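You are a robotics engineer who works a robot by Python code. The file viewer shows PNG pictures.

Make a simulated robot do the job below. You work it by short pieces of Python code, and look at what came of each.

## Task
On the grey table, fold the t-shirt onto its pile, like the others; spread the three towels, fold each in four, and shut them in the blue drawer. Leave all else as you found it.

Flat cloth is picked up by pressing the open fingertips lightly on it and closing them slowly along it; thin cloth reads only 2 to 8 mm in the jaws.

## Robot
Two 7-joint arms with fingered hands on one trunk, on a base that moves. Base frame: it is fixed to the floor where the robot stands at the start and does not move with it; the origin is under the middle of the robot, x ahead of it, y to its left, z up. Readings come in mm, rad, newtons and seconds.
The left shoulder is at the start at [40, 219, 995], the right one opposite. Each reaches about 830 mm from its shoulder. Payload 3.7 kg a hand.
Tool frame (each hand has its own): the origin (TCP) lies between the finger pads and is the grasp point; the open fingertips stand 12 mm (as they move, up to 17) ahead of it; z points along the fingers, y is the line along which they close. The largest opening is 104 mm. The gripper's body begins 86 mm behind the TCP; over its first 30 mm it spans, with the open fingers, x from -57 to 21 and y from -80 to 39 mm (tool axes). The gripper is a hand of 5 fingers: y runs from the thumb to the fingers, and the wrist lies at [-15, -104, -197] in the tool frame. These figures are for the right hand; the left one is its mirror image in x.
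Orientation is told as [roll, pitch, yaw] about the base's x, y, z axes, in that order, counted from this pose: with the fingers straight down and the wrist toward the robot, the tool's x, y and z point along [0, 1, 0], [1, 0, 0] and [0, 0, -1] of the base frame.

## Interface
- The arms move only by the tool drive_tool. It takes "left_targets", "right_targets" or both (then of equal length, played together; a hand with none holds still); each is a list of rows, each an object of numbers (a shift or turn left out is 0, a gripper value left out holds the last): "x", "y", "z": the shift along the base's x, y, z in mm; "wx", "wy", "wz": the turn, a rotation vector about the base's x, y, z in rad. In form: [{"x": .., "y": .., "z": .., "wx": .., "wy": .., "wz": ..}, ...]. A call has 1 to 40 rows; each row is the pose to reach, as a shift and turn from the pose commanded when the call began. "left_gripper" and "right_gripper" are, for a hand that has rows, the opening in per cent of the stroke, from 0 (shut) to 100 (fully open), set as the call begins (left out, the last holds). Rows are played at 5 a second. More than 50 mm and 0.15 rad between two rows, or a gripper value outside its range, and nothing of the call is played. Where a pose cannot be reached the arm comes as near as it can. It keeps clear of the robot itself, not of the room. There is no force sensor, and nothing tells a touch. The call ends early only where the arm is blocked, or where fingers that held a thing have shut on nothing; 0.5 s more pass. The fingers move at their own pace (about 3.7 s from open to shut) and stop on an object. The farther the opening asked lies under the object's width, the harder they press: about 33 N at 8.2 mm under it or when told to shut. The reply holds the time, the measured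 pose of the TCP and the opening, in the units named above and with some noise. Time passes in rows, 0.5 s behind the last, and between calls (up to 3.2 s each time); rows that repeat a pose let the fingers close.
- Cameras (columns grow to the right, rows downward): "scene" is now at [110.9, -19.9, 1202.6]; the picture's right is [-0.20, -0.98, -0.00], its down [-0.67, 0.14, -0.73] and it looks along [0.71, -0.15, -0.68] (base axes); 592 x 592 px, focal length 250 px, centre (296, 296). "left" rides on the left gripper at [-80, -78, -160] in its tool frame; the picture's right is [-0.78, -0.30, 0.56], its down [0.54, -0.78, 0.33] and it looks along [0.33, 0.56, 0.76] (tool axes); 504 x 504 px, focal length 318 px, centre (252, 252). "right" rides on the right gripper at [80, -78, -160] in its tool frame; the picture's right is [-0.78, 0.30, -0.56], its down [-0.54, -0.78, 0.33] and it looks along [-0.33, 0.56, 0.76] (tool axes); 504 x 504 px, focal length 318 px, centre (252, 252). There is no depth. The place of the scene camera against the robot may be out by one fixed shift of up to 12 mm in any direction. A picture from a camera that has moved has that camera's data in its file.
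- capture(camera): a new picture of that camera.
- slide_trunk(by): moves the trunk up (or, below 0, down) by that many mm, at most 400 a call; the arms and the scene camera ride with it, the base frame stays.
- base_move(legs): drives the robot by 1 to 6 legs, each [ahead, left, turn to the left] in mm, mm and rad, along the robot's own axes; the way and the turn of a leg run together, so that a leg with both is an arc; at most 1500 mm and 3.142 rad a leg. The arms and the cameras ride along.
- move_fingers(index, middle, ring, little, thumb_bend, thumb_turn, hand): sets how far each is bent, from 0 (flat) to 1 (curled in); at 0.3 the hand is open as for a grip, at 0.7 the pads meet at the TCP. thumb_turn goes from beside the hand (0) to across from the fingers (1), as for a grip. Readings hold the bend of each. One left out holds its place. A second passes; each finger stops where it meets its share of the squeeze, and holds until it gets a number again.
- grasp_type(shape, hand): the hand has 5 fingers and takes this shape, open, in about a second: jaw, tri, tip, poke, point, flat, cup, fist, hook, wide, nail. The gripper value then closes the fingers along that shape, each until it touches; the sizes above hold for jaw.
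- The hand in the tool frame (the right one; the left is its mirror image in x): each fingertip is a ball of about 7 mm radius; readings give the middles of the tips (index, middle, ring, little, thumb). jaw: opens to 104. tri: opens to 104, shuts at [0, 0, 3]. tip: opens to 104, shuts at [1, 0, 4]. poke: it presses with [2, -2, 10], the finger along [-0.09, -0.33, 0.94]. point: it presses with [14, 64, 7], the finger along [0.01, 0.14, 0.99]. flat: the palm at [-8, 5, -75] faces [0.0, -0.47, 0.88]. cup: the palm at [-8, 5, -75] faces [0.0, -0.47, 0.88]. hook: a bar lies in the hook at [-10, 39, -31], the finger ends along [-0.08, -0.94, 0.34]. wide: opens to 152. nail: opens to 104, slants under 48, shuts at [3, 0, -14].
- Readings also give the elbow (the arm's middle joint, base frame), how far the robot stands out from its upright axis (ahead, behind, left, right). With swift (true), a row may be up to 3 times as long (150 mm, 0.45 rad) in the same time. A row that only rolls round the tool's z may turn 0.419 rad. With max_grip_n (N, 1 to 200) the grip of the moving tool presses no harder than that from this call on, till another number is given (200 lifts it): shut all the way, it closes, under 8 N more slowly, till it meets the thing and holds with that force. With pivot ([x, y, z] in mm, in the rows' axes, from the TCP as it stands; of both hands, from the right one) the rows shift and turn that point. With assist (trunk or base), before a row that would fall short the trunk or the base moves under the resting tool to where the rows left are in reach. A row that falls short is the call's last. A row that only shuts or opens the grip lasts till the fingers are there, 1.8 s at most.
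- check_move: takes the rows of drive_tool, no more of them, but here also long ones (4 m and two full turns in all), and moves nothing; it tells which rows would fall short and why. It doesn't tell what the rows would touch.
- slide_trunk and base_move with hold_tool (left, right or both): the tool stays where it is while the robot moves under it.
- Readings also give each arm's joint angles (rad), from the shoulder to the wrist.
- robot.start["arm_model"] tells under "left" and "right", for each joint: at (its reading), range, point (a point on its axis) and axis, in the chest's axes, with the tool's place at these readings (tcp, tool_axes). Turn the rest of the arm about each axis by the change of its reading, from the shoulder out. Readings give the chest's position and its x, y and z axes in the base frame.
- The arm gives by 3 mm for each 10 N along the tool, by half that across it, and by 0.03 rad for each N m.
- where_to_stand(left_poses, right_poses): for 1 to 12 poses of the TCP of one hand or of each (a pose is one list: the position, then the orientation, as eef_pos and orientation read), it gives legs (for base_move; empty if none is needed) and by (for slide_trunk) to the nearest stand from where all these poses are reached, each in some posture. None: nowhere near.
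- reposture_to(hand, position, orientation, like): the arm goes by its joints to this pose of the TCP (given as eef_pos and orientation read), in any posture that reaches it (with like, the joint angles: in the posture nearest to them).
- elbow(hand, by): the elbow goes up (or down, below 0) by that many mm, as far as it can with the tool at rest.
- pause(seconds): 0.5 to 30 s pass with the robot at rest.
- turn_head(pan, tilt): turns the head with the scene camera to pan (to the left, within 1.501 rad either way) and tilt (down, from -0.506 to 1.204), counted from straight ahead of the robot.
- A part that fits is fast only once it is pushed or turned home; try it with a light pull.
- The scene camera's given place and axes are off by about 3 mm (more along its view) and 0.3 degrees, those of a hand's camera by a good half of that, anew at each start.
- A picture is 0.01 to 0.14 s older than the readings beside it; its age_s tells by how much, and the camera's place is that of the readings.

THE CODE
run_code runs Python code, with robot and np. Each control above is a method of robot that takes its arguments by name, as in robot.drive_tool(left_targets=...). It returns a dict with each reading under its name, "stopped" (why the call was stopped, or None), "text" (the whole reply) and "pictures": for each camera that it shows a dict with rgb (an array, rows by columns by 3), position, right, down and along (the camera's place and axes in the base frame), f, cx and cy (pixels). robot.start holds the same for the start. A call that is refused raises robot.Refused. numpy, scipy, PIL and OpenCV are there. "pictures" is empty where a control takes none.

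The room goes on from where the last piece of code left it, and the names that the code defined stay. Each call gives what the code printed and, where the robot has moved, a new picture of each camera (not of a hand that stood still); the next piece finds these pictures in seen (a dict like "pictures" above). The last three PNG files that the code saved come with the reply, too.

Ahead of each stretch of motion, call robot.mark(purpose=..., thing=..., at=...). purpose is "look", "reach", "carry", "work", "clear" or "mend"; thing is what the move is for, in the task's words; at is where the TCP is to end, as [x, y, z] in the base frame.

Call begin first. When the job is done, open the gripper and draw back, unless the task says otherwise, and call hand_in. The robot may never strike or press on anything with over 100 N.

Request:
begin()

```text
The code runs in /workdir/runs/start0.
time_s: 0.0
left_eef_pos: [538.9, 134.6, 832.9]
left_orientation: [0.009, 0.007, -0.003]
left_opening: 103.6
left_shape: jaw
left_bend: [0.3, 0.3, 0.3, 0.3, 0.3, 0.97]
left_fingertips: [[-6.1, 57.9, 3.0], [10.6, 59.2, 4.0], [28.1, 59.2, -0.8], [43.0, 56.6, -18.9], [0.0, -58.7, 1.6]]
left_joint angles: [1.25, 0.602, -1.026, 1.836, 0.82, -1.655, 0.974]
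left_elbow: [300.9, 385.1, 919.1]
right_eef_pos: [414.5, -349.7, 870.2]
right_orientation: [-0.005, 0.005, 0.002]
right_opening: 103.7
right_shape: jaw
right_bend: [0.3, 0.3, 0.3, 0.3, 0.3, 0.97]
right_fingertips: [[5.1, 58.4, 3.0], [-11.1, 58.9, 4.3], [-27.4, 58.9, -0.5], [-43.2, 56.8, -18.7], [0.0, -59.2, 2.2]]
right_joint angles: [0.719, 1.395, -0.358, 2.194, -1.883, 1.454, -2.466]
right_elbow: [95.1, -530.1, 960.0]
trunk travel left (down, up): [-232.0, 240.0]
robot x, y, heading: [0.4, -1.8, -0.003]
stands out: [620.0, 430.0, 460.0, 600.0]
chest position: [1.0, -1.0, 994.3]
chest axes: [[1.0, 0.0, -0.0011], [0.0, 1.0, 0.001], [0.0011, -0.001, 1.0]]
head pan, tilt: [-0.204, 0.752]
at 0 s; pictures: scene, right, left
```

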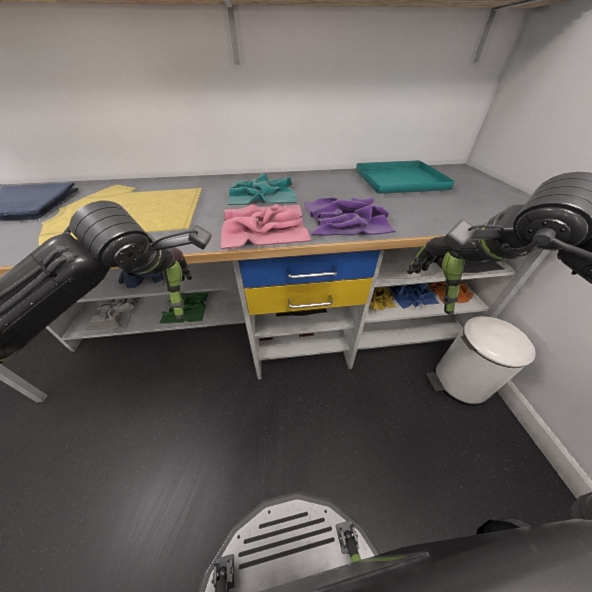

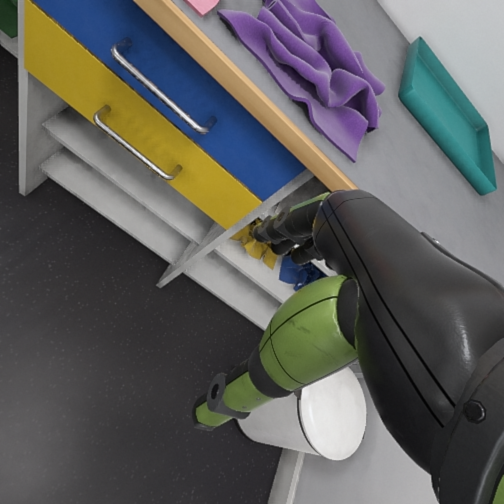

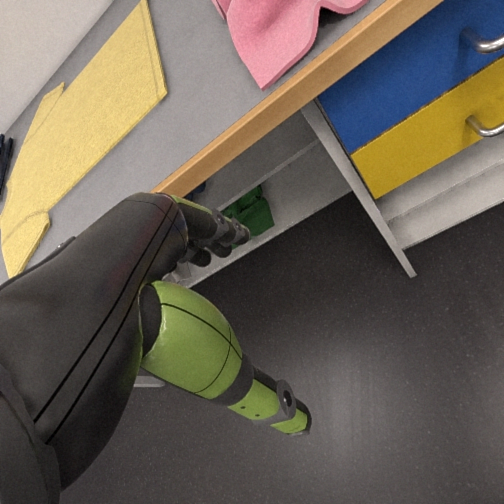

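```python
import numpy as np, os, json
from PIL import Image
print(os.getcwd(), os.listdir('.'))
print([m for m in dir(robot) if not m.startswith('_')])
s=robot.start
for k,v in s.items():
    if k=='pictures':
        for c,p in v.items():
            print(c,{kk:(vv if kk!='rgb' else vv.shape) for kk,vv in p.items()})
    elif k!='text': print(k,v)
im=Image.fromarray(s['pictures']['scene']['rgb'])
im.crop((0,130,592,400)).resize((1776,810),Image.LANCZOS).save('a.png')
```

```text
/workdir/runs/start0 ['now.json', '.link', '.new', '.mark', '.shown', 'printed.txt', 'pics']
['Refused', 'start']
stopped None
time_s 0.0
left_eef_pos [538.9, 134.6, 832.9]
left_orientation [0.009, 0.007, -0.003]
left_opening 103.6
left_shape jaw
left_bend [0.3, 0.3, 0.3, 0.3, 0.3, 0.97]
left_fingertips [[-6.1, 57.9, 3.0], [10.6, 59.2, 4.0], [28.1, 59.2, -0.8], [43.0, 56.6, -18.9], [0.0, -58.7, 1.6]]
left_joint angles [1.25, 0.602, -1.026, 1.836, 0.82, -1.655, 0.974]
left_elbow [300.9, 385.1, 919.1]
right_eef_pos [414.5, -349.7, 870.2]
right_orientation [-0.005, 0.005, 0.002]
right_opening 103.7
right_shape jaw
right_bend [0.3, 0.3, 0.3, 0.3, 0.3, 0.97]
right_fingertips [[5.1, 58.4, 3.0], [-11.1, 58.9, 4.3], [-27.4, 58.9, -0.5], [-43.2, 56.8, -18.7], [0.0, -59.2, 2.2]]
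right_joint angles [0.719, 1.395, -0.358, 2.194, -1.883, 1.454, -2.466]
right_elbow [95.1, -530.1, 960.0]
trunk travel left (down, up) [-232.0, 240.0]
robot x, y, heading [0.4, -1.8, -0.003]
stands out [620.0, 430.0, 460.0, 600.0]
chest position [1.0, -1.0, 994.3]
chest axes [[1.0, 0.0, -0.0011], [0.0, 1.0, 0.001], [0.0011, -0.001, 1.0]]
head pan, tilt [-0.204, 0.752]
scene {'position': array([ 110.9,  -19.9, 1202.6]), 'right': array([-2.033e-01, -9.791e-01, -8.000e-04]), 'down': array([-0.67  ,  0.1397, -0.7291]), 'along': array([ 0.714 , -0.1477, -0.6844]), 'f': 249.6, 'cx': 296.0, 'cy': 296.0, 'age_s': 0.018, 'rgb': (592, 592, 3)}
right {'position': array([ 338.3, -268.4, 1030.4]), 'right': array([ 0.2997, -0.7723,  0.5601]), 'down': array([-0.7778, -0.5378, -0.3255]), 'along': array([ 0.5526, -0.3381, -0.7618]), 'f': 317.5, 'cx': 252.0, 'cy': 252.0, 'age_s': 0.044, 'rgb': (504, 504, 3)}
left {'position': array([462. ,  53.9, 993. ]), 'right': array([-0.3031, -0.77  , -0.5614]), 'down': array([-0.7762,  0.5413, -0.3231]), 'along': array([ 0.5527,  0.3379, -0.7618]), 'f': 317.5, 'cx': 252.0, 'cy': 252.0, 'age_s': 0.024, 'rgb': (504, 504, 3)}
arm_model {'left': {'at': [1.24983, 0.60179, -1.02538, 1.83661, 0.81996, -1.65475, 0.97372], 'range': [[-1.15192, 2.96706], [-0.40143, 2.56563], [-2.56563, 2.56563], [0.03491, 2.51327], [-2.86234, 2.86234], [-2.00713, 2.00713], [-3.00197, 3.00197]], 'point': [[39.0, 151.6, 0.5], [39.0, 220.2, 0.4], [113.4, 274.0, -24.3], [299.6, 385.5, -75.2], [355.0, 315.1, -41.2], [433.7, 150.2, 37.9], [466.6, 150.4, -6.2]], 'axis': [[0.0, -1.0, 0.001], [0.3145, 0.001, 0.9492], [-0.7825, -0.5658, 0.2599], [0.0098, -0.4285, -0.9035], [-0.3952, 0.8283, -0.3972], [-0.6648, -0.5563, -0.4986], [-0.5985, -0.0027, 0.8011]], 'slides': [False, False, False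, False, False, False, False], 'tcp': [537.3, 136.1, -159.9], 'tool_axes': [[0.0042, 1.0, 0.0064], [1.0, -0.0041, -0.0041], [-0.0041, 0.0065, -1.0]]}, 'right': {'at': [0.71855, 1.39434, -0.35779, 2.19388, -1.88234, 1.45438, -2.46685], 'range': [[-1.15192, 2.96706], [-0.40143, 2.56563], [-2.56563, 2.56563], [0.03491, 2.51327], [-2.86234, 2.86234], [-2.00713, 2.00713], [-3.00197, 3.00197]], 'point': [[39.0, -149.6, 0.8], [39.0, -218.1, 0.9], [50.0, -311.8, -11.6], [94.3, -529.2, -33.6], [171.6, -485.9, 2.9], [308.8, -361.5, 76.0], [341.8, -361.8, 32.0]], 'axis': [[0.0, -1.0, 0.001], [-0.7521, -0.0007, -0.6591], [0.1157, -0.9846, -0.1311], [-0.3443, -0.1635, 0.9245], [0.689, 0.6249, 0.3671], [-0.5015, 0.7768, -0.3809], [0.5998, -0.0052, -0.8002]], 'slides': [False, False, False, False, False, False, False], 'tcp': [412.7, -347.9, -121.6], 'tool_axes': [[-0.0021, 1.0, -0.0081], [1.0, 0.002, -0.0026], [-0.0026, -0.0081, -1.0]]}}
at 0 s; pictures: a.png
```

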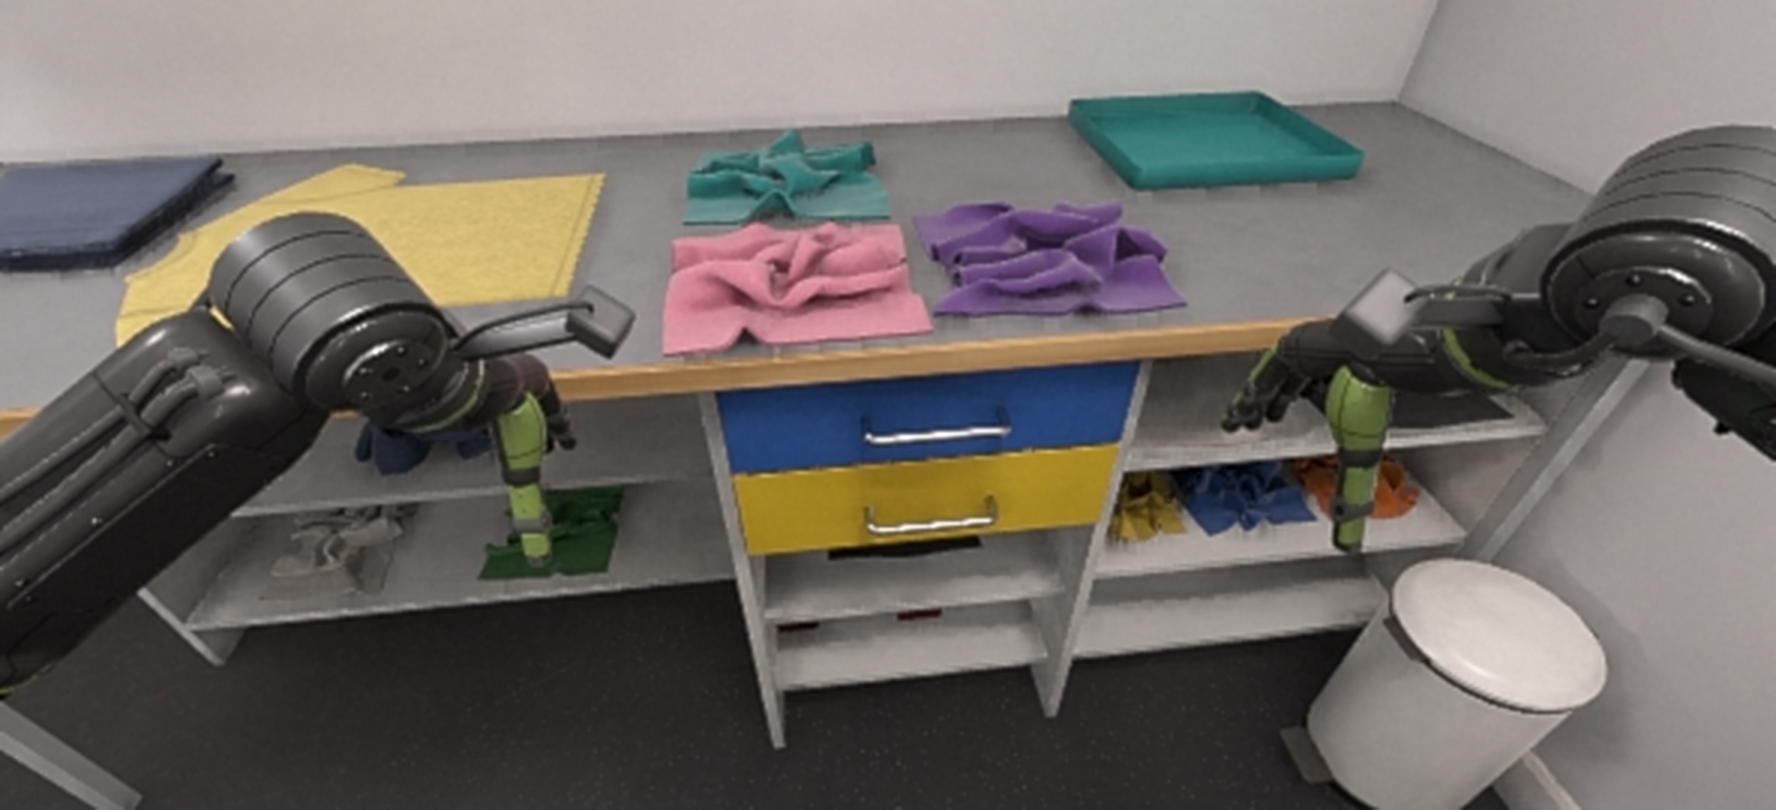

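```python
import cv2
from scipy.spatial.transform import Rotation as Rot
def ray(p,u,v):
    d=p['along']+p['right']*(u-p['cx'])/p['f']+p['down']*(v-p['cy'])/p['f']
    return np.array(p['position'],float),d/np.linalg.norm(d)
def onz(p,u,v,z):
    o,d=ray(p,u,v); return o+d*(z-o[2])/d[2]
def proj(p,X):
    X=np.array(X,float)-p['position']; z=X@p['along']
    return np.stack([p['cx']+p['f']*(X@p['right'])/z,p['cy']+p['f']*(X@p['down'])/z],-1)
def tri(*obs):
    A=np.zeros((3,3));b=np.zeros(3);R=[]
    for p,u,v in obs:
        o,d=ray(p,u,v);M=np.eye(3)-np.outer(d,d);A+=M;b+=M@o;R.append((o,M))
    X=np.linalg.solve(A,b)
    return X.round(1),[round(float(np.linalg.norm(M@(X-o))),1) for o,M in R]
def zoom(p,box,k,name,grid=None):
    x0,y0,x1,y1=box
    im=Image.fromarray(p['rgb']).crop(box).resize((int((x1-x0)*k),int((y1-y0)*k)),Image.BICUBIC)
    a=np.array(im)
    if grid:
        for x in range((x0//grid+1)*grid,x1,grid):
            X=int((x-x0)*k);cv2.line(a,(X,0),(X,10),(255,0,0),1);cv2.putText(a,str(x),(X-12,22),0,0.4,(255,0,0),1)
        for y in range((y0//grid+1)*grid,y1,grid):
            Y=int((y-y0)*k);cv2.line(a,(0,Y),(10,Y),(255,0,0),1);cv2.putText(a,str(y),(12,Y+4),0,0.4,(255,0,0),1)
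    Image.fromarray(a).save(name)
P0=robot.start['pictures']
S,L,R=P0['scene'],P0['left'],P0['right']
print('pink FL',tri((S,221.3,247.7),(L,263,88)))
print('purple FR',tri((S,395.5,231),(R,356,162)))
print('purple FL',tri((S,311.7,234.3),(R,219,12)))
print('shirt hem near',tri((S,189,229),(L,166,96)))
print('tray FL',tri((S,377,189.5),(R,418,37)),tri((S,377,192.5),(R,400,96)))
print('handle L',tri((S,289.5,276),(R,114,52)), 'handle R',tri((S,336,273),(R,205,131)))
print('blue BL',tri((S,245,288),(L,351,154)))
```

```text
pink FL (array([702.3,  59.8, 842. ]), [5.1, 5.1])
purple FR (array([ 755.7, -478.7,  802.4]), [4.4, 4.4])
purple FL (array([ 785. , -209.5,  804.8]), [5.0, 5.0])
shirt hem near (array([972.2, 190.3, 770.1]), [5.1, 5.1])
tray FL (array([ 784.8, -401.8,  936.8]), [4.9, 4.9]) (array([1099.2, -577.1,  791.8]), [3.1, 3.1])
handle L (array([ 724.3, -126.9,  699. ]), [5.4, 5.4]) handle R (array([ 709.4, -276.7,  701.8]), [2.8, 2.8])
blue BL (array([737.8,  22.8, 666.1]), [4.7, 4.7])
at 0 s; pictures: none, as the robot has not moved
```

```python
robot.mark(purpose="look",thing="t-shirt and its pile",at=[539,135,1060])
r=robot.slide_trunk(by=230)
r=robot.turn_head(pan=0.55,tilt=0.6)
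print(r['text'])
```

```text
time_s: 5.0
left_eef_pos: [539.3, 134.2, 1062.3]
left_orientation: [0.009, 0.007, -0.003]
left_opening: 103.6
left_shape: jaw
left_bend: [0.3, 0.3, 0.3, 0.3, 0.3, 0.97]
left_fingertips: [[-6.1, 57.9, 3.0], [10.6, 59.2, 4.0], [28.1, 59.2, -0.8], [43.0, 56.6, -18.9], [0.0, -58.7, 1.6]]
left_joint angles: [1.25, 0.602, -1.025, 1.841, 0.82, -1.658, 0.976]
left_elbow: [300.1, 385.0, 1149.0]
right_eef_pos: [414.8, -349.5, 1100.2]
right_orientation: [-0.005, 0.005, 0.002]
right_opening: 103.7
right_shape: jaw
right_bend: [0.3, 0.3, 0.3, 0.3, 0.3, 0.97]
right_fingertips: [[5.1, 58.4, 3.0], [-11.1, 58.9, 4.3], [-27.4, 58.9, -0.5], [-43.2, 56.8, -18.7], [0.0, -59.2, 2.2]]
right_joint angles: [0.719, 1.4, -0.36, 2.197, -1.878, 1.45, -2.464]
right_elbow: [93.9, -530.9, 1191.0]
trunk travel left (down, up): [-462.0, 10.0]
robot x, y, heading: [0.4, -1.8, -0.003]
stands out: [620.0, 300.0, 460.0, 600.0]
chest position: [2.6, -1.2, 1223.9]
chest axes: [[1.0, 0.0, -0.0022], [0.0, 1.0, 0.001], [0.0022, -0.001, 1.0]]
head pan, tilt: [0.55, 0.6]
at 5 s; pictures: scene, right, left
```

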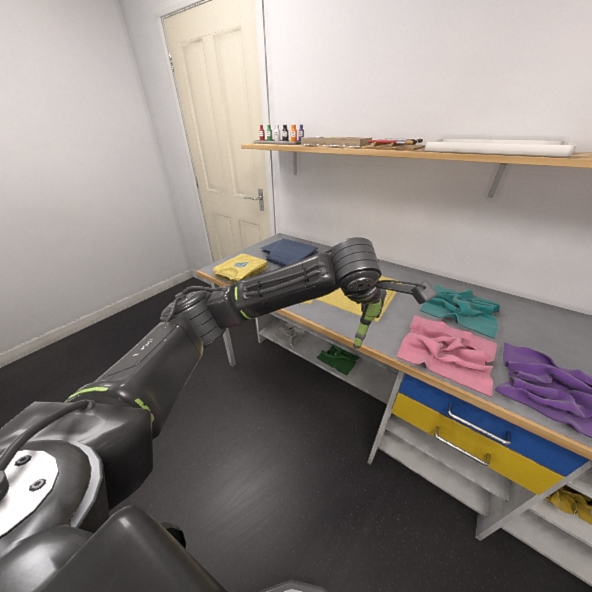

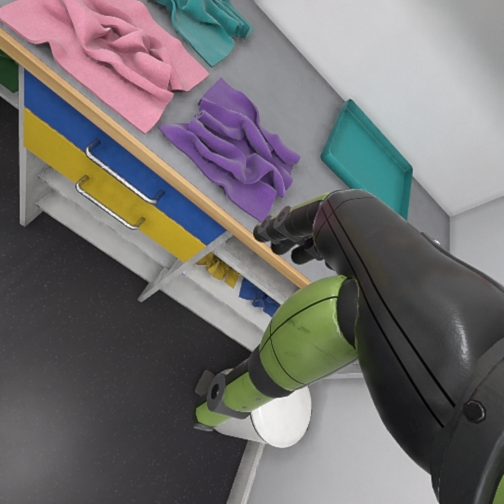

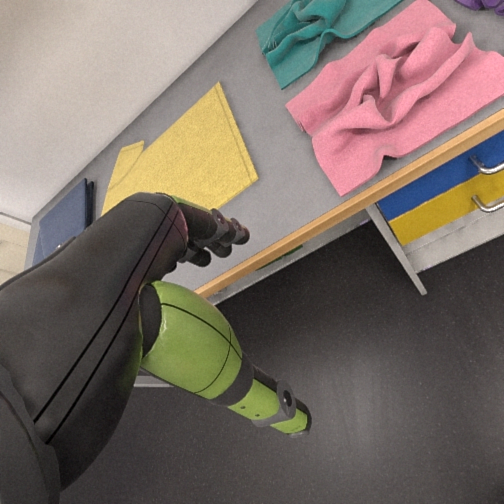

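```python
P1=dict(seen)
S1,L1,R1=P1['scene'],P1['left'],P1['right']
print({k:v for k,v in S1.items() if k!='rgb'})
zoom(S1,(180,215,420,355),6,'a.png',20)
print('pink FL',tri((L,263,88),(L1,340,197)),tri((L,263,88),(L1,340,197),(S,221.3,247.7),(S1,397,356)))
print('purple FR',tri((R,356,162),(R1,262,222)))
print('purple FL',tri((R,219,12),(R1,160,128),(S,311.7,234.3),(S1,495,390)))
print('shirt hem near',tri((L,166,96),(L1,258,179)))
print('shirt hem far',tri((S,202,188),(L1,219,82)))
print('pink FR',tri((S,311,240),(R1,145,132),(S1,492,394)))
for n,uv in dict(tl=(195,272),e2=(330,333),e3=(400,366),e4=(591,455)).items(): print(n,onz(S1,*uv,790).round())
for n,uv in dict(y1=(213,268),y2=(243,253),y3=(267,261),y4=(237,278),b1=(261,249),b2=(285,238),b3=(318,247),b4=(290,263)).items(): print(n,onz(S1,*uv,810).round())
```

```text
{'position': array([ 106.9,   49.9, 1446.8]), 'right': array([ 0.5225, -0.8526, -0.002 ]), 'down': array([-0.4833, -0.2943, -0.8245]), 'along': array([ 0.7024,  0.4318, -0.5659]), 'f': 249.6, 'cx': 296.0, 'cy': 296.0, 'age_s': 0.019}
pink FL (array([757.1,  66.4, 800.8]), [2.6, 2.6]) (array([754.3,  64.9, 812.6]), [8.5, 5.8, 3.2, 9.8])
purple FR (array([ 740.7, -468.1,  806.6]), [2.5, 2.5])
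purple FL (array([ 784.7, -210.7,  804.9]), [5.2, 5.5, 5.0, 4.9])
shirt hem near (array([903.7, 175.4, 797. ]), [0.4, 0.4])
shirt hem far (array([1202. ,  145.5,  829.8]), [3.2, 3.2])
pink FR (array([ 750.8, -198.9,  813. ]), [1.5, 7.3, 8.6])
tl [ 834. 1138.  790.]
e2 [777. 309. 790.]
e3 [753.  45. 790.]
e4 [ 715. -409.  790.]
y1 [ 892. 1058.  810.]
y2 [1122. 1048.  810.]
y3 [1111.  859.  810.]
y4 [879. 874. 810.]
b1 [1224.  991.  810.]
b2 [1454.  965.  810.]
b3 [1435.  703.  810.]
b4 [1158.  735.  810.]
at 5 s; pictures: a.png
```

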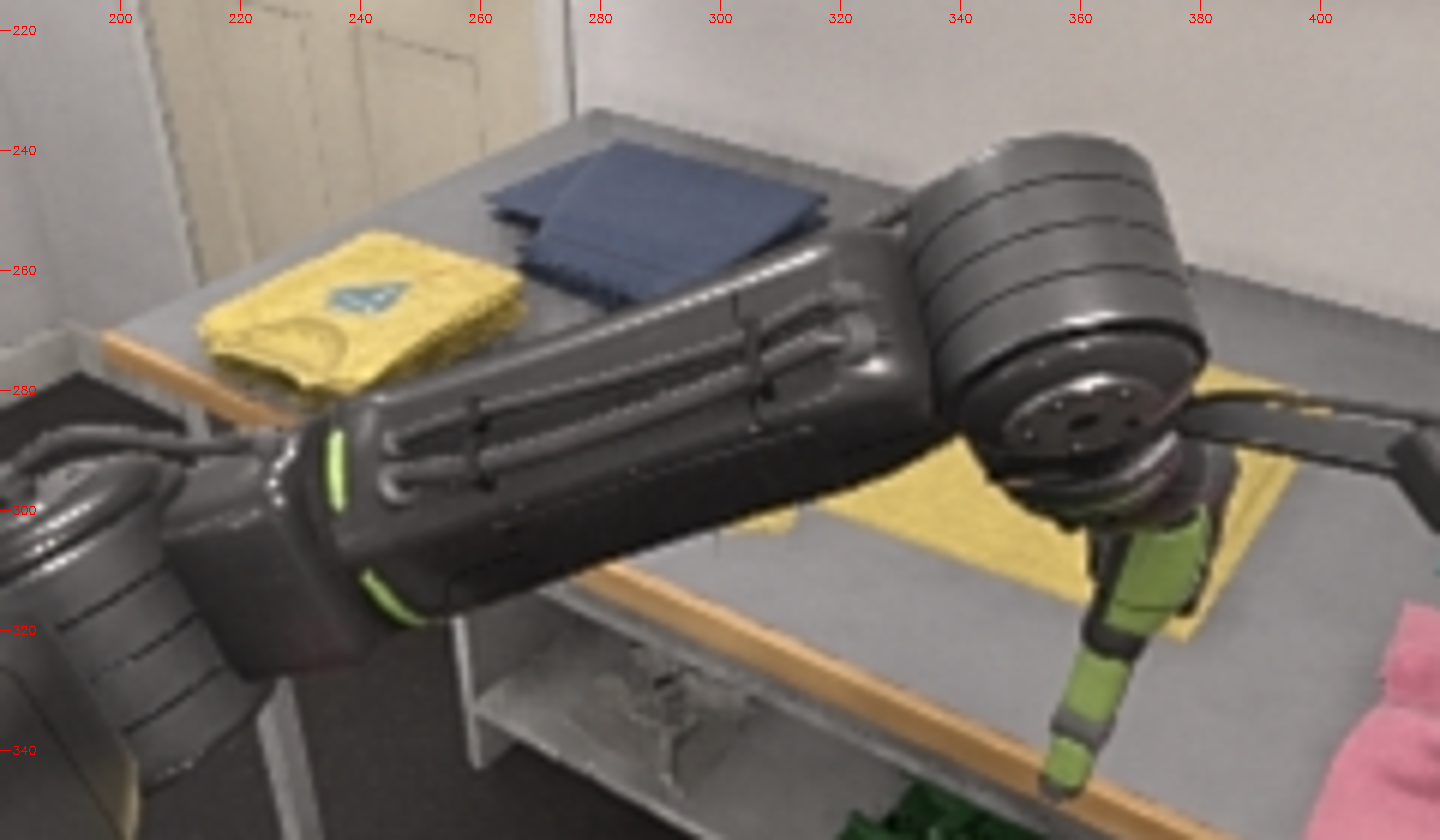

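```python
from scipy.optimize import least_squares
AM=robot.start['arm_model']
R0=np.array([[0,1,0],[1,0,0],[0,0,-1]],float).T
def Rof(rpy): return Rot.from_euler('xyz',rpy).as_matrix()@R0
def rpy_of(Rm): return Rot.from_matrix(Rm@R0.T).as_euler('xyz')
def fk(h,q,full=False):
    m=AM[h];Rm=np.eye(3);t=np.zeros(3);pts=[]
    for i in range(7):
        a=np.array(m['axis'][i]);a=a/np.linalg.norm(a);p=np.array(m['point'][i])
        pts.append(Rm@p+t)
        Ri=Rot.from_rotvec(a*(q[i]-m['at'][i])).as_matrix()
        t=t+Rm@(p-Ri@p);Rm=Rm@Ri
    T=Rm@np.array(m['tcp'])+t;A=Rm@np.array(m['tool_axes']).T
    return (T,A,pts) if full else (T,A)
def ik(h,p,Rm,q0=None):
    m=AM[h];lo,hi=np.array(m['range']).T
    q0=np.array(m['at'] if q0 is None else q0)
    def f(q):
        T,A=fk(h,q);return np.r_[T-p,300*Rot.from_matrix(A@Rm.T).as_rotvec(),0.5*(q-q0)]
    s=least_squares(f,np.clip(q0,lo+.04,hi-.04),bounds=(lo+.03,hi-.03),max_nfev=60)
    return s.x,np.linalg.norm(s.fun[:6])
for ch in (1224,1100,1000):
  for pitch in (0,-0.25,-0.5):
    best=0
    for x in range(560,960,20):
        q,e=ik('left',np.array([x,220,812-ch]),Rof([0,pitch,0]))
        if e<2: best=x
    print(ch,pitch,best)
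for n,uv in dict(hn=(189,229),hf=(202,188),sl1=(135,188),sl2=(118,184.5),arm=(127,191.5),sh=(58,208),sh2=(42,223),sh3=(39,240)).items(): print(n,onz(S,*uv,800).round())
zoom(S1,(240,560,360,592),6,'a.png',20)
for z in (100,200,300): print(onz(S,298,494,z).round(),onz(S1,295,581,z).round())
```

```text
1224 0 700
1224 -0.25 740
1224 -0.5 760
1100 0 740
1100 -0.25 780
1100 -0.5 800
1000 0 740
1000 -0.25 800
1000 -0.5 820
hn [920. 173. 800.]
hf [1291.  155.  800.]
sl1 [1351.  443.  800.]
sl2 [1413.  529.  800.]
arm [1315.  466.  800.]
sh [1191.  675.  800.]
sh2 [1067.  672.  800.]
sh3 [942. 622. 800.]
[269. -59. 100.] [240. 139. 100.]
[255. -55. 200.] [230. 132. 200.]
[240. -52. 300.] [220. 125. 300.]
at 5 s; pictures: a.png
```

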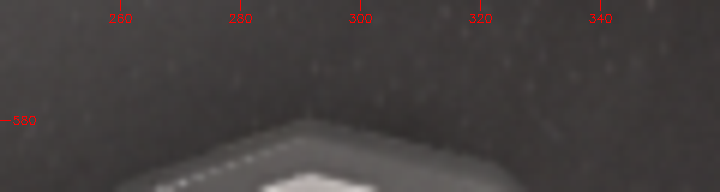

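```python
TH=-0.077
U=np.array([np.cos(TH),np.sin(TH),0]);V=np.array([-np.sin(TH),np.cos(TH),0]);O=np.array([750.,0,0])
def t_(X): X=np.array(X,float)-O; return np.stack([X@U,X@V,X[...,2]],-1)
def b_(T): T=np.array(T,float); return O+T[...,0:1]*U+T[...,1:2]*V+T[...,2:3]*np.array([0,0,1.])
for n,uv in dict(a=(73,351),b=(260,379),c=(350,369),leg=(42,402),bin=(470,403),ped=(432,390),wall=(500,395),wall2=(585,495)).items(): print(n,t_(onz(S,*uv,0)).round())
for n,uv in dict(b=(370,464),c=(478,540),leg=(232,365),a=(259,343)).items(): print(n,t_(onz(S1,*uv,0)).round())
for n,uv in dict(tl=(197,270),e2=(330,330),e3=(400,360),e4=(591,445),bl=(278,233),bk=(591,316)).items(): print(n,t_(onz(S1,*uv,800)).round())
for n,uv in dict(e1=(0,268),e2=(200,254),e3=(430,237),bk=(200,176),bkr=(466,164),r=(530,194)).items(): print(n,t_(onz(S,*uv,800)).round())
print(t_(tri((S,260,379),(L,414,277))[0]),t_(tri((L1,424,294),(L,414,277))[0]))
```

```text
a [ 344. 1089.    0.]
b [34. 35.  0.]
c [  30. -446.    0.]
leg [  48. 1086.    0.]
bin [-222. -969.    0.]
ped [-137. -821.    0.]
wall [ -204. -1141.     0.]
wall2 [ -603. -1181.     0.]
b [41. 29.  0.]
c [  35. -452.   -0.]
leg [  66. 1096.    0.]
a [ 346. 1089.    0.]
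tl [   6. 1134.  800.]
e2 [  7. 314. 800.]
e3 [ 15.  52. 800.]
e4 [  17. -408.  800.]
bl [ 695. 1133.  800.]
bk [ 705. -509.  800.]
e1 [  0. 650. 800.]
e2 [  0. 128. 800.]
e3 [   5. -576.  800.]
bk [690. 229. 800.]
bkr [  703. -1164.   800.]
r [  281. -1169.   800.]
[10.24576826 37.49925643 38.5       ] [ 31.60365197  46.6693602  -36.        ]
at 5 s; pictures: none, as the robot has not moved
```

```python
print('wall shelf',t_(tri((S,228,4),(S1,503,160))[0]), t_(tri((S,237,65),(S1,490,197))[0]))
ST={}
def upd(r):
    global ST
    ST={k:v for k,v in r.items() if k not in('pictures','text')}
    return r
upd(r)
def show(r=None):
    s=ST
    print('t',s['time_s'],'stopped',s['stopped'],'base',s['robot x, y, heading'],'chest z',s['chest position'][2])
    for h in('left','right'):
        print(h,'T',t_(s[h+'_eef_pos']).round(1),'rpy',s[h+'_orientation'],'open',s[h+'_opening'],s[h+'_shape'],'q',s[h+'_joint angles'],'elb',t_(s[h+'_elbow']).round())
def goto(u,v,head=TH,**kw):
    x,y,a=ST['robot x, y, heading']; T=b_([u,v,0]); d=T[:2]-[x,y]; th=head-a
    c,s_=np.cos(-(a+th/2)),np.sin(-(a+th/2)); k=1 if abs(th)<1e-6 else (th/2)/np.sin(th/2)
    leg=[float(k*(c*d[0]-s_*d[1])),float(k*(s_*d[0]+c*d[1])),float(th)]
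    return upd(robot.base_move(legs=[leg],**kw))
robot.mark(purpose="reach",thing="t-shirt",at=[860,900,1062])
n=8
rows=[dict(x=-130*(i+1)/n,y=290*(i+1)/n,z=20*(i+1)/n) for i in range(n)]
upd(robot.drive_tool(left_targets=rows))
goto(-300,500)
upd(robot.turn_head(pan=0.15,tilt=0.85))
show()
```

```text
wall shelf [ 627.79311869   -6.92821229 1339.8       ] [ 722.43768055  -11.66180609 1194.1       ]
t 13.1 stopped None base [491.2, 529.4, -0.08] chest z 1225.2
left T [ 109.6  930.1 1083.6] rpy [0.007, 0.005, -0.085] open 103.7 jaw q [0.925, 1.696, -0.782, 2.063, 1.435, -1.08, 0.454] elb [-270. 1042. 1252.]
right T [ 114.2  156.4 1100.6] rpy [-0.007, 0.005, -0.077] open 103.7 jaw q [0.717, 1.396, -0.361, 2.194, -1.883, 1.45, -2.466] elb [-206.  -25. 1191.]
at 13 s; pictures: scene, right, left
```

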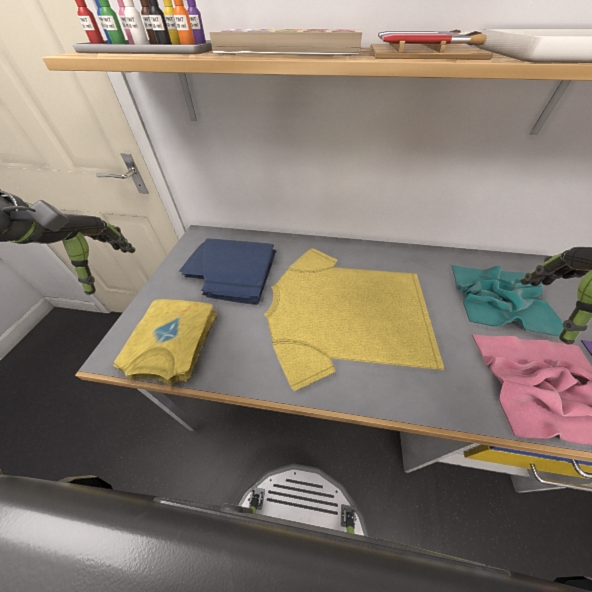

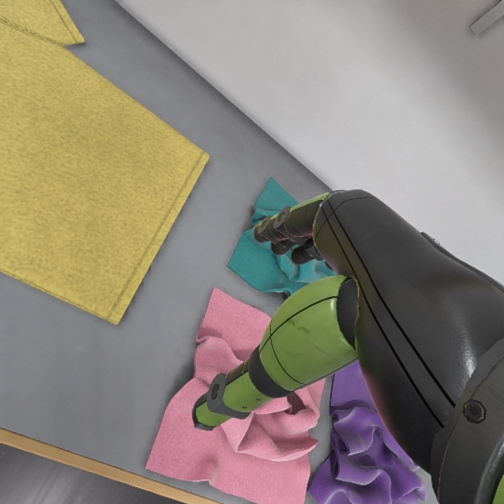

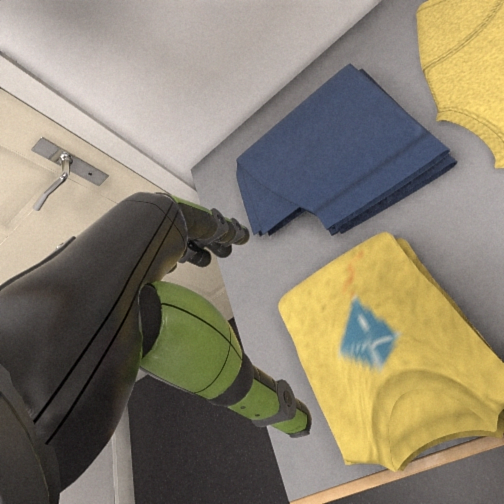

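```python
P2=dict(seen);S2,L2,R2=P2['scene'],P2['left'],P2['right']
def ortho(p,z,ub,vb,k=1.0,name=None,grid=50,marks=()):
    # top view: image right = -v, image down = -u
    us=np.arange(ub[1],ub[0],-1/k);vs=np.arange(vb[1],vb[0],-1/k)
    VV,UU=np.meshgrid(vs,us);X=b_(np.stack([UU,VV,np.full_like(UU,z)],-1))
    uv=proj(p,X).astype(np.float32)
    bad=((X-p['position'])@p['along'])<1;uv[bad]=-10
    a=cv2.remap(np.ascontiguousarray(p['rgb']),uv[...,0]-.5,uv[...,1]-.5,cv2.INTER_CUBIC)
    raw=a.copy()
    if grid:
        ov=a.copy()
        for u in range(int(np.ceil(ub[0]/grid))*grid,int(ub[1]),grid):
            y=int((ub[1]-u)*k);cv2.line(ov,(0,y),(a.shape[1],y),(255,255,255),1)
        for v in range(int(np.ceil(vb[0]/grid))*grid,int(vb[1]),grid):
            x=int((vb[1]-v)*k);cv2.line(ov,(x,0),(x,a.shape[0]),(255,255,255),1)
        a=cv2.addWeighted(ov,.3,a,.7,0)
        for u in range(int(np.ceil(ub[0]/grid))*grid,int(ub[1]),grid):
            y=int((ub[1]-u)*k);cv2.putText(a,str(u),(2,y+4),0,.42,(255,0,0),1)
        for v in range(int(np.ceil(vb[0]/grid))*grid,int(vb[1]),grid):
            x=int((vb[1]-v)*k);cv2.putText(a,str(v),(x-14,12),0,.42,(255,0,0),1)
    for m in marks:
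        cv2.circle(a,(int((vb[1]-m[1])*k),int((ub[1]-m[0])*k)),4,(255,0,0),1)
    if name: Image.fromarray(a).save(name)
    return raw
ortho(S2,800,(-30,720),(50,1180),1.3,'a.png')
zoom(S2,(100,285,230,400),8,'b.png',10)
zoom(L2,(250,200,504,504),3,'c.png',20)
print(t_(tri((S2,417.5,273.5),(R2,210,156))[0]),t_(tri((S2,444,369.5),(R2,118,325))[0]),t_(tri((S2,338.5,261),(R2,85,42))[0]))
print(t_(tri((L1,219,82),(R2,210,156))[0]),t_(tri((L1,258,179),(L,166,96),(R2,118,325))[0]))
print(t_(tri((S2,264,315),(L2,496,167))[0]),t_(tri((S2,272,288),(L2,437,121))[0]))
```

```text
[489.44052532 193.82399793 821.8       ] [141.3101103  182.10972716 815.8       ] [533.57077462 466.82758966 807.4       ]
[504.71087308 193.49768628 796.7       ] [141.24827374 184.21119718 797.6       ]
[247.58833077 686.98101754 803.7       ] [367.25762819 688.08973582 796.1       ]
at 13 s; pictures: a.png, b.png, c.png
```

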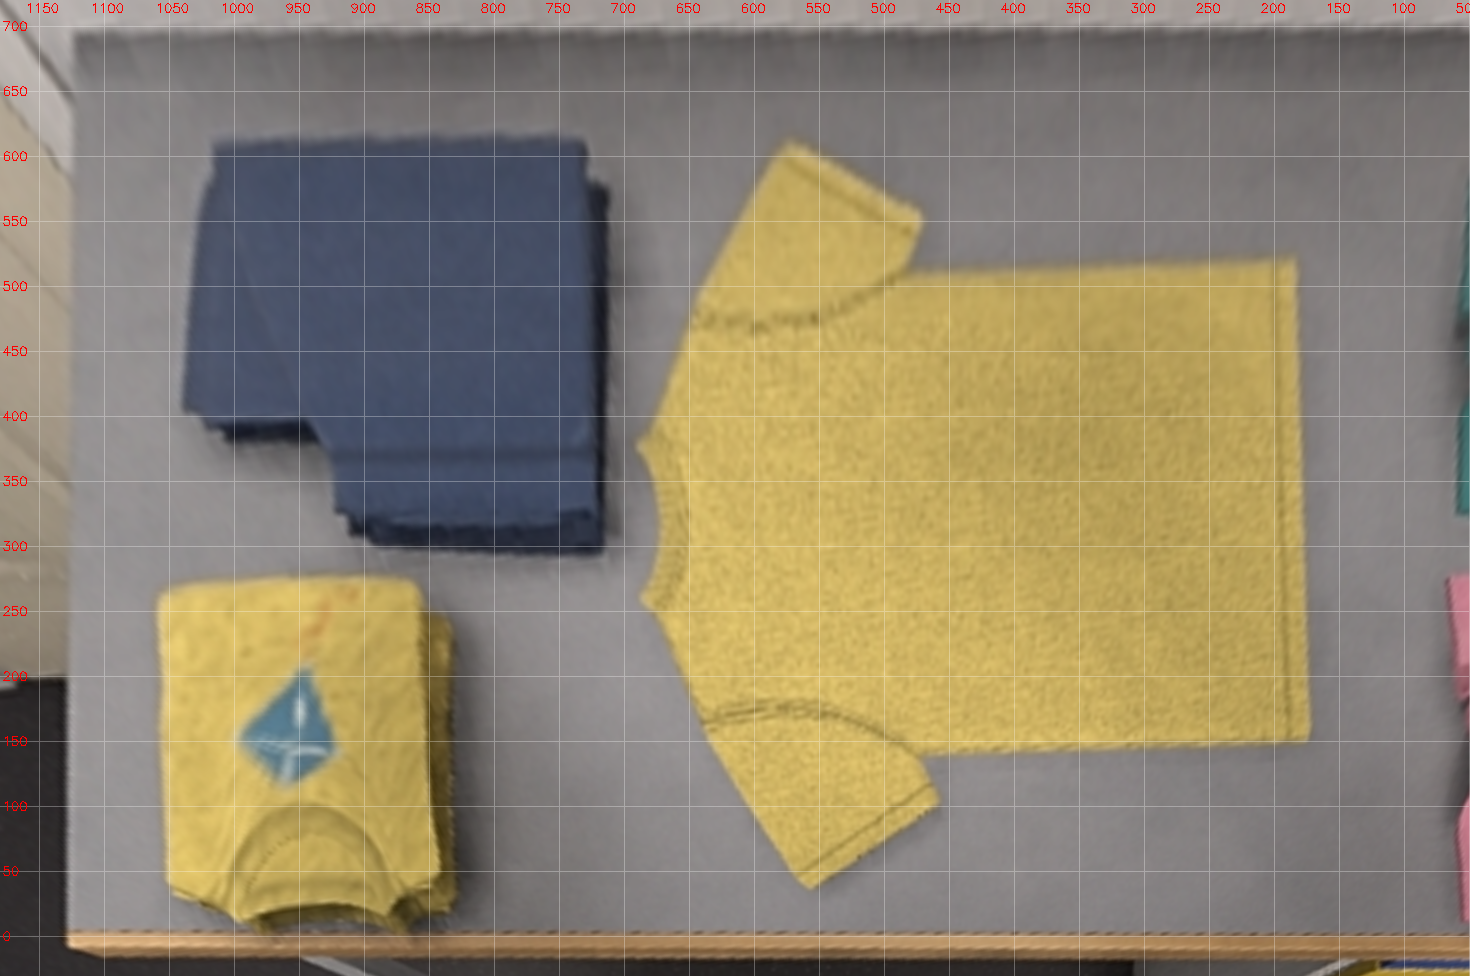

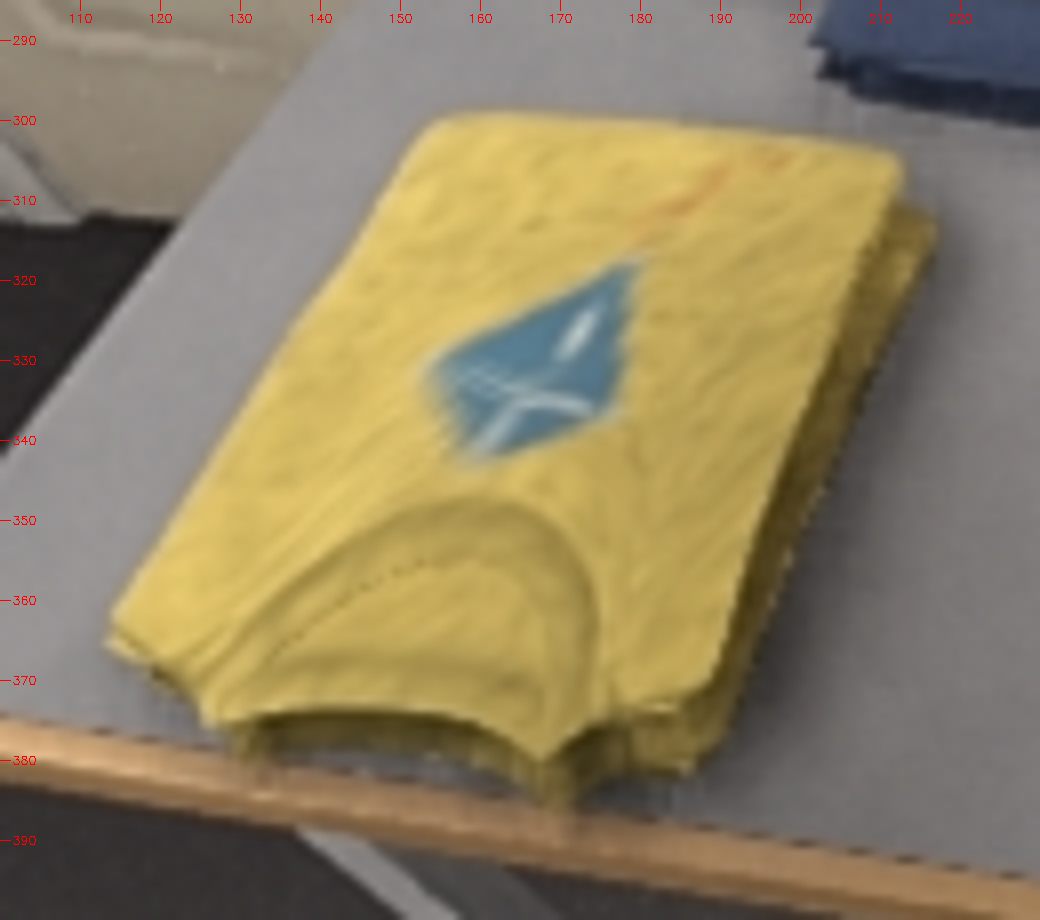

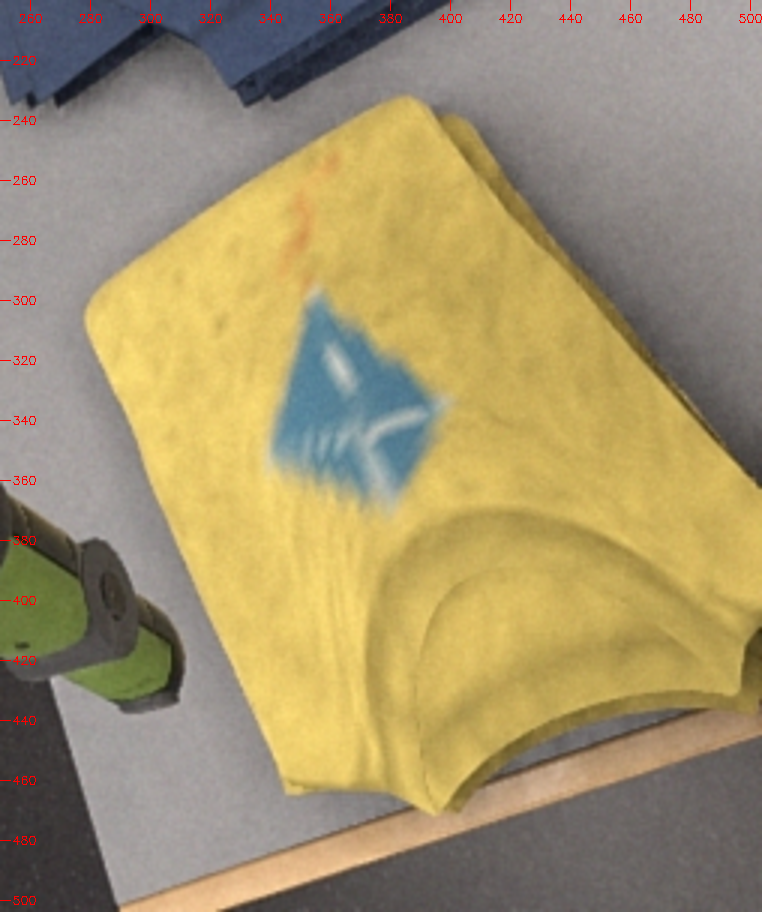

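```python
a=ortho(R2,797,(-30,720),(-50,700),1.3,'a.png')
a=ortho(L2,797,(-30,720),(450,1200),1.3,'b.png')
a=ortho(S2,797,(-30,720),(-50,1200),1.3,'c.png')
```

```text
at 13 s; pictures: a.png, b.png, c.png
```

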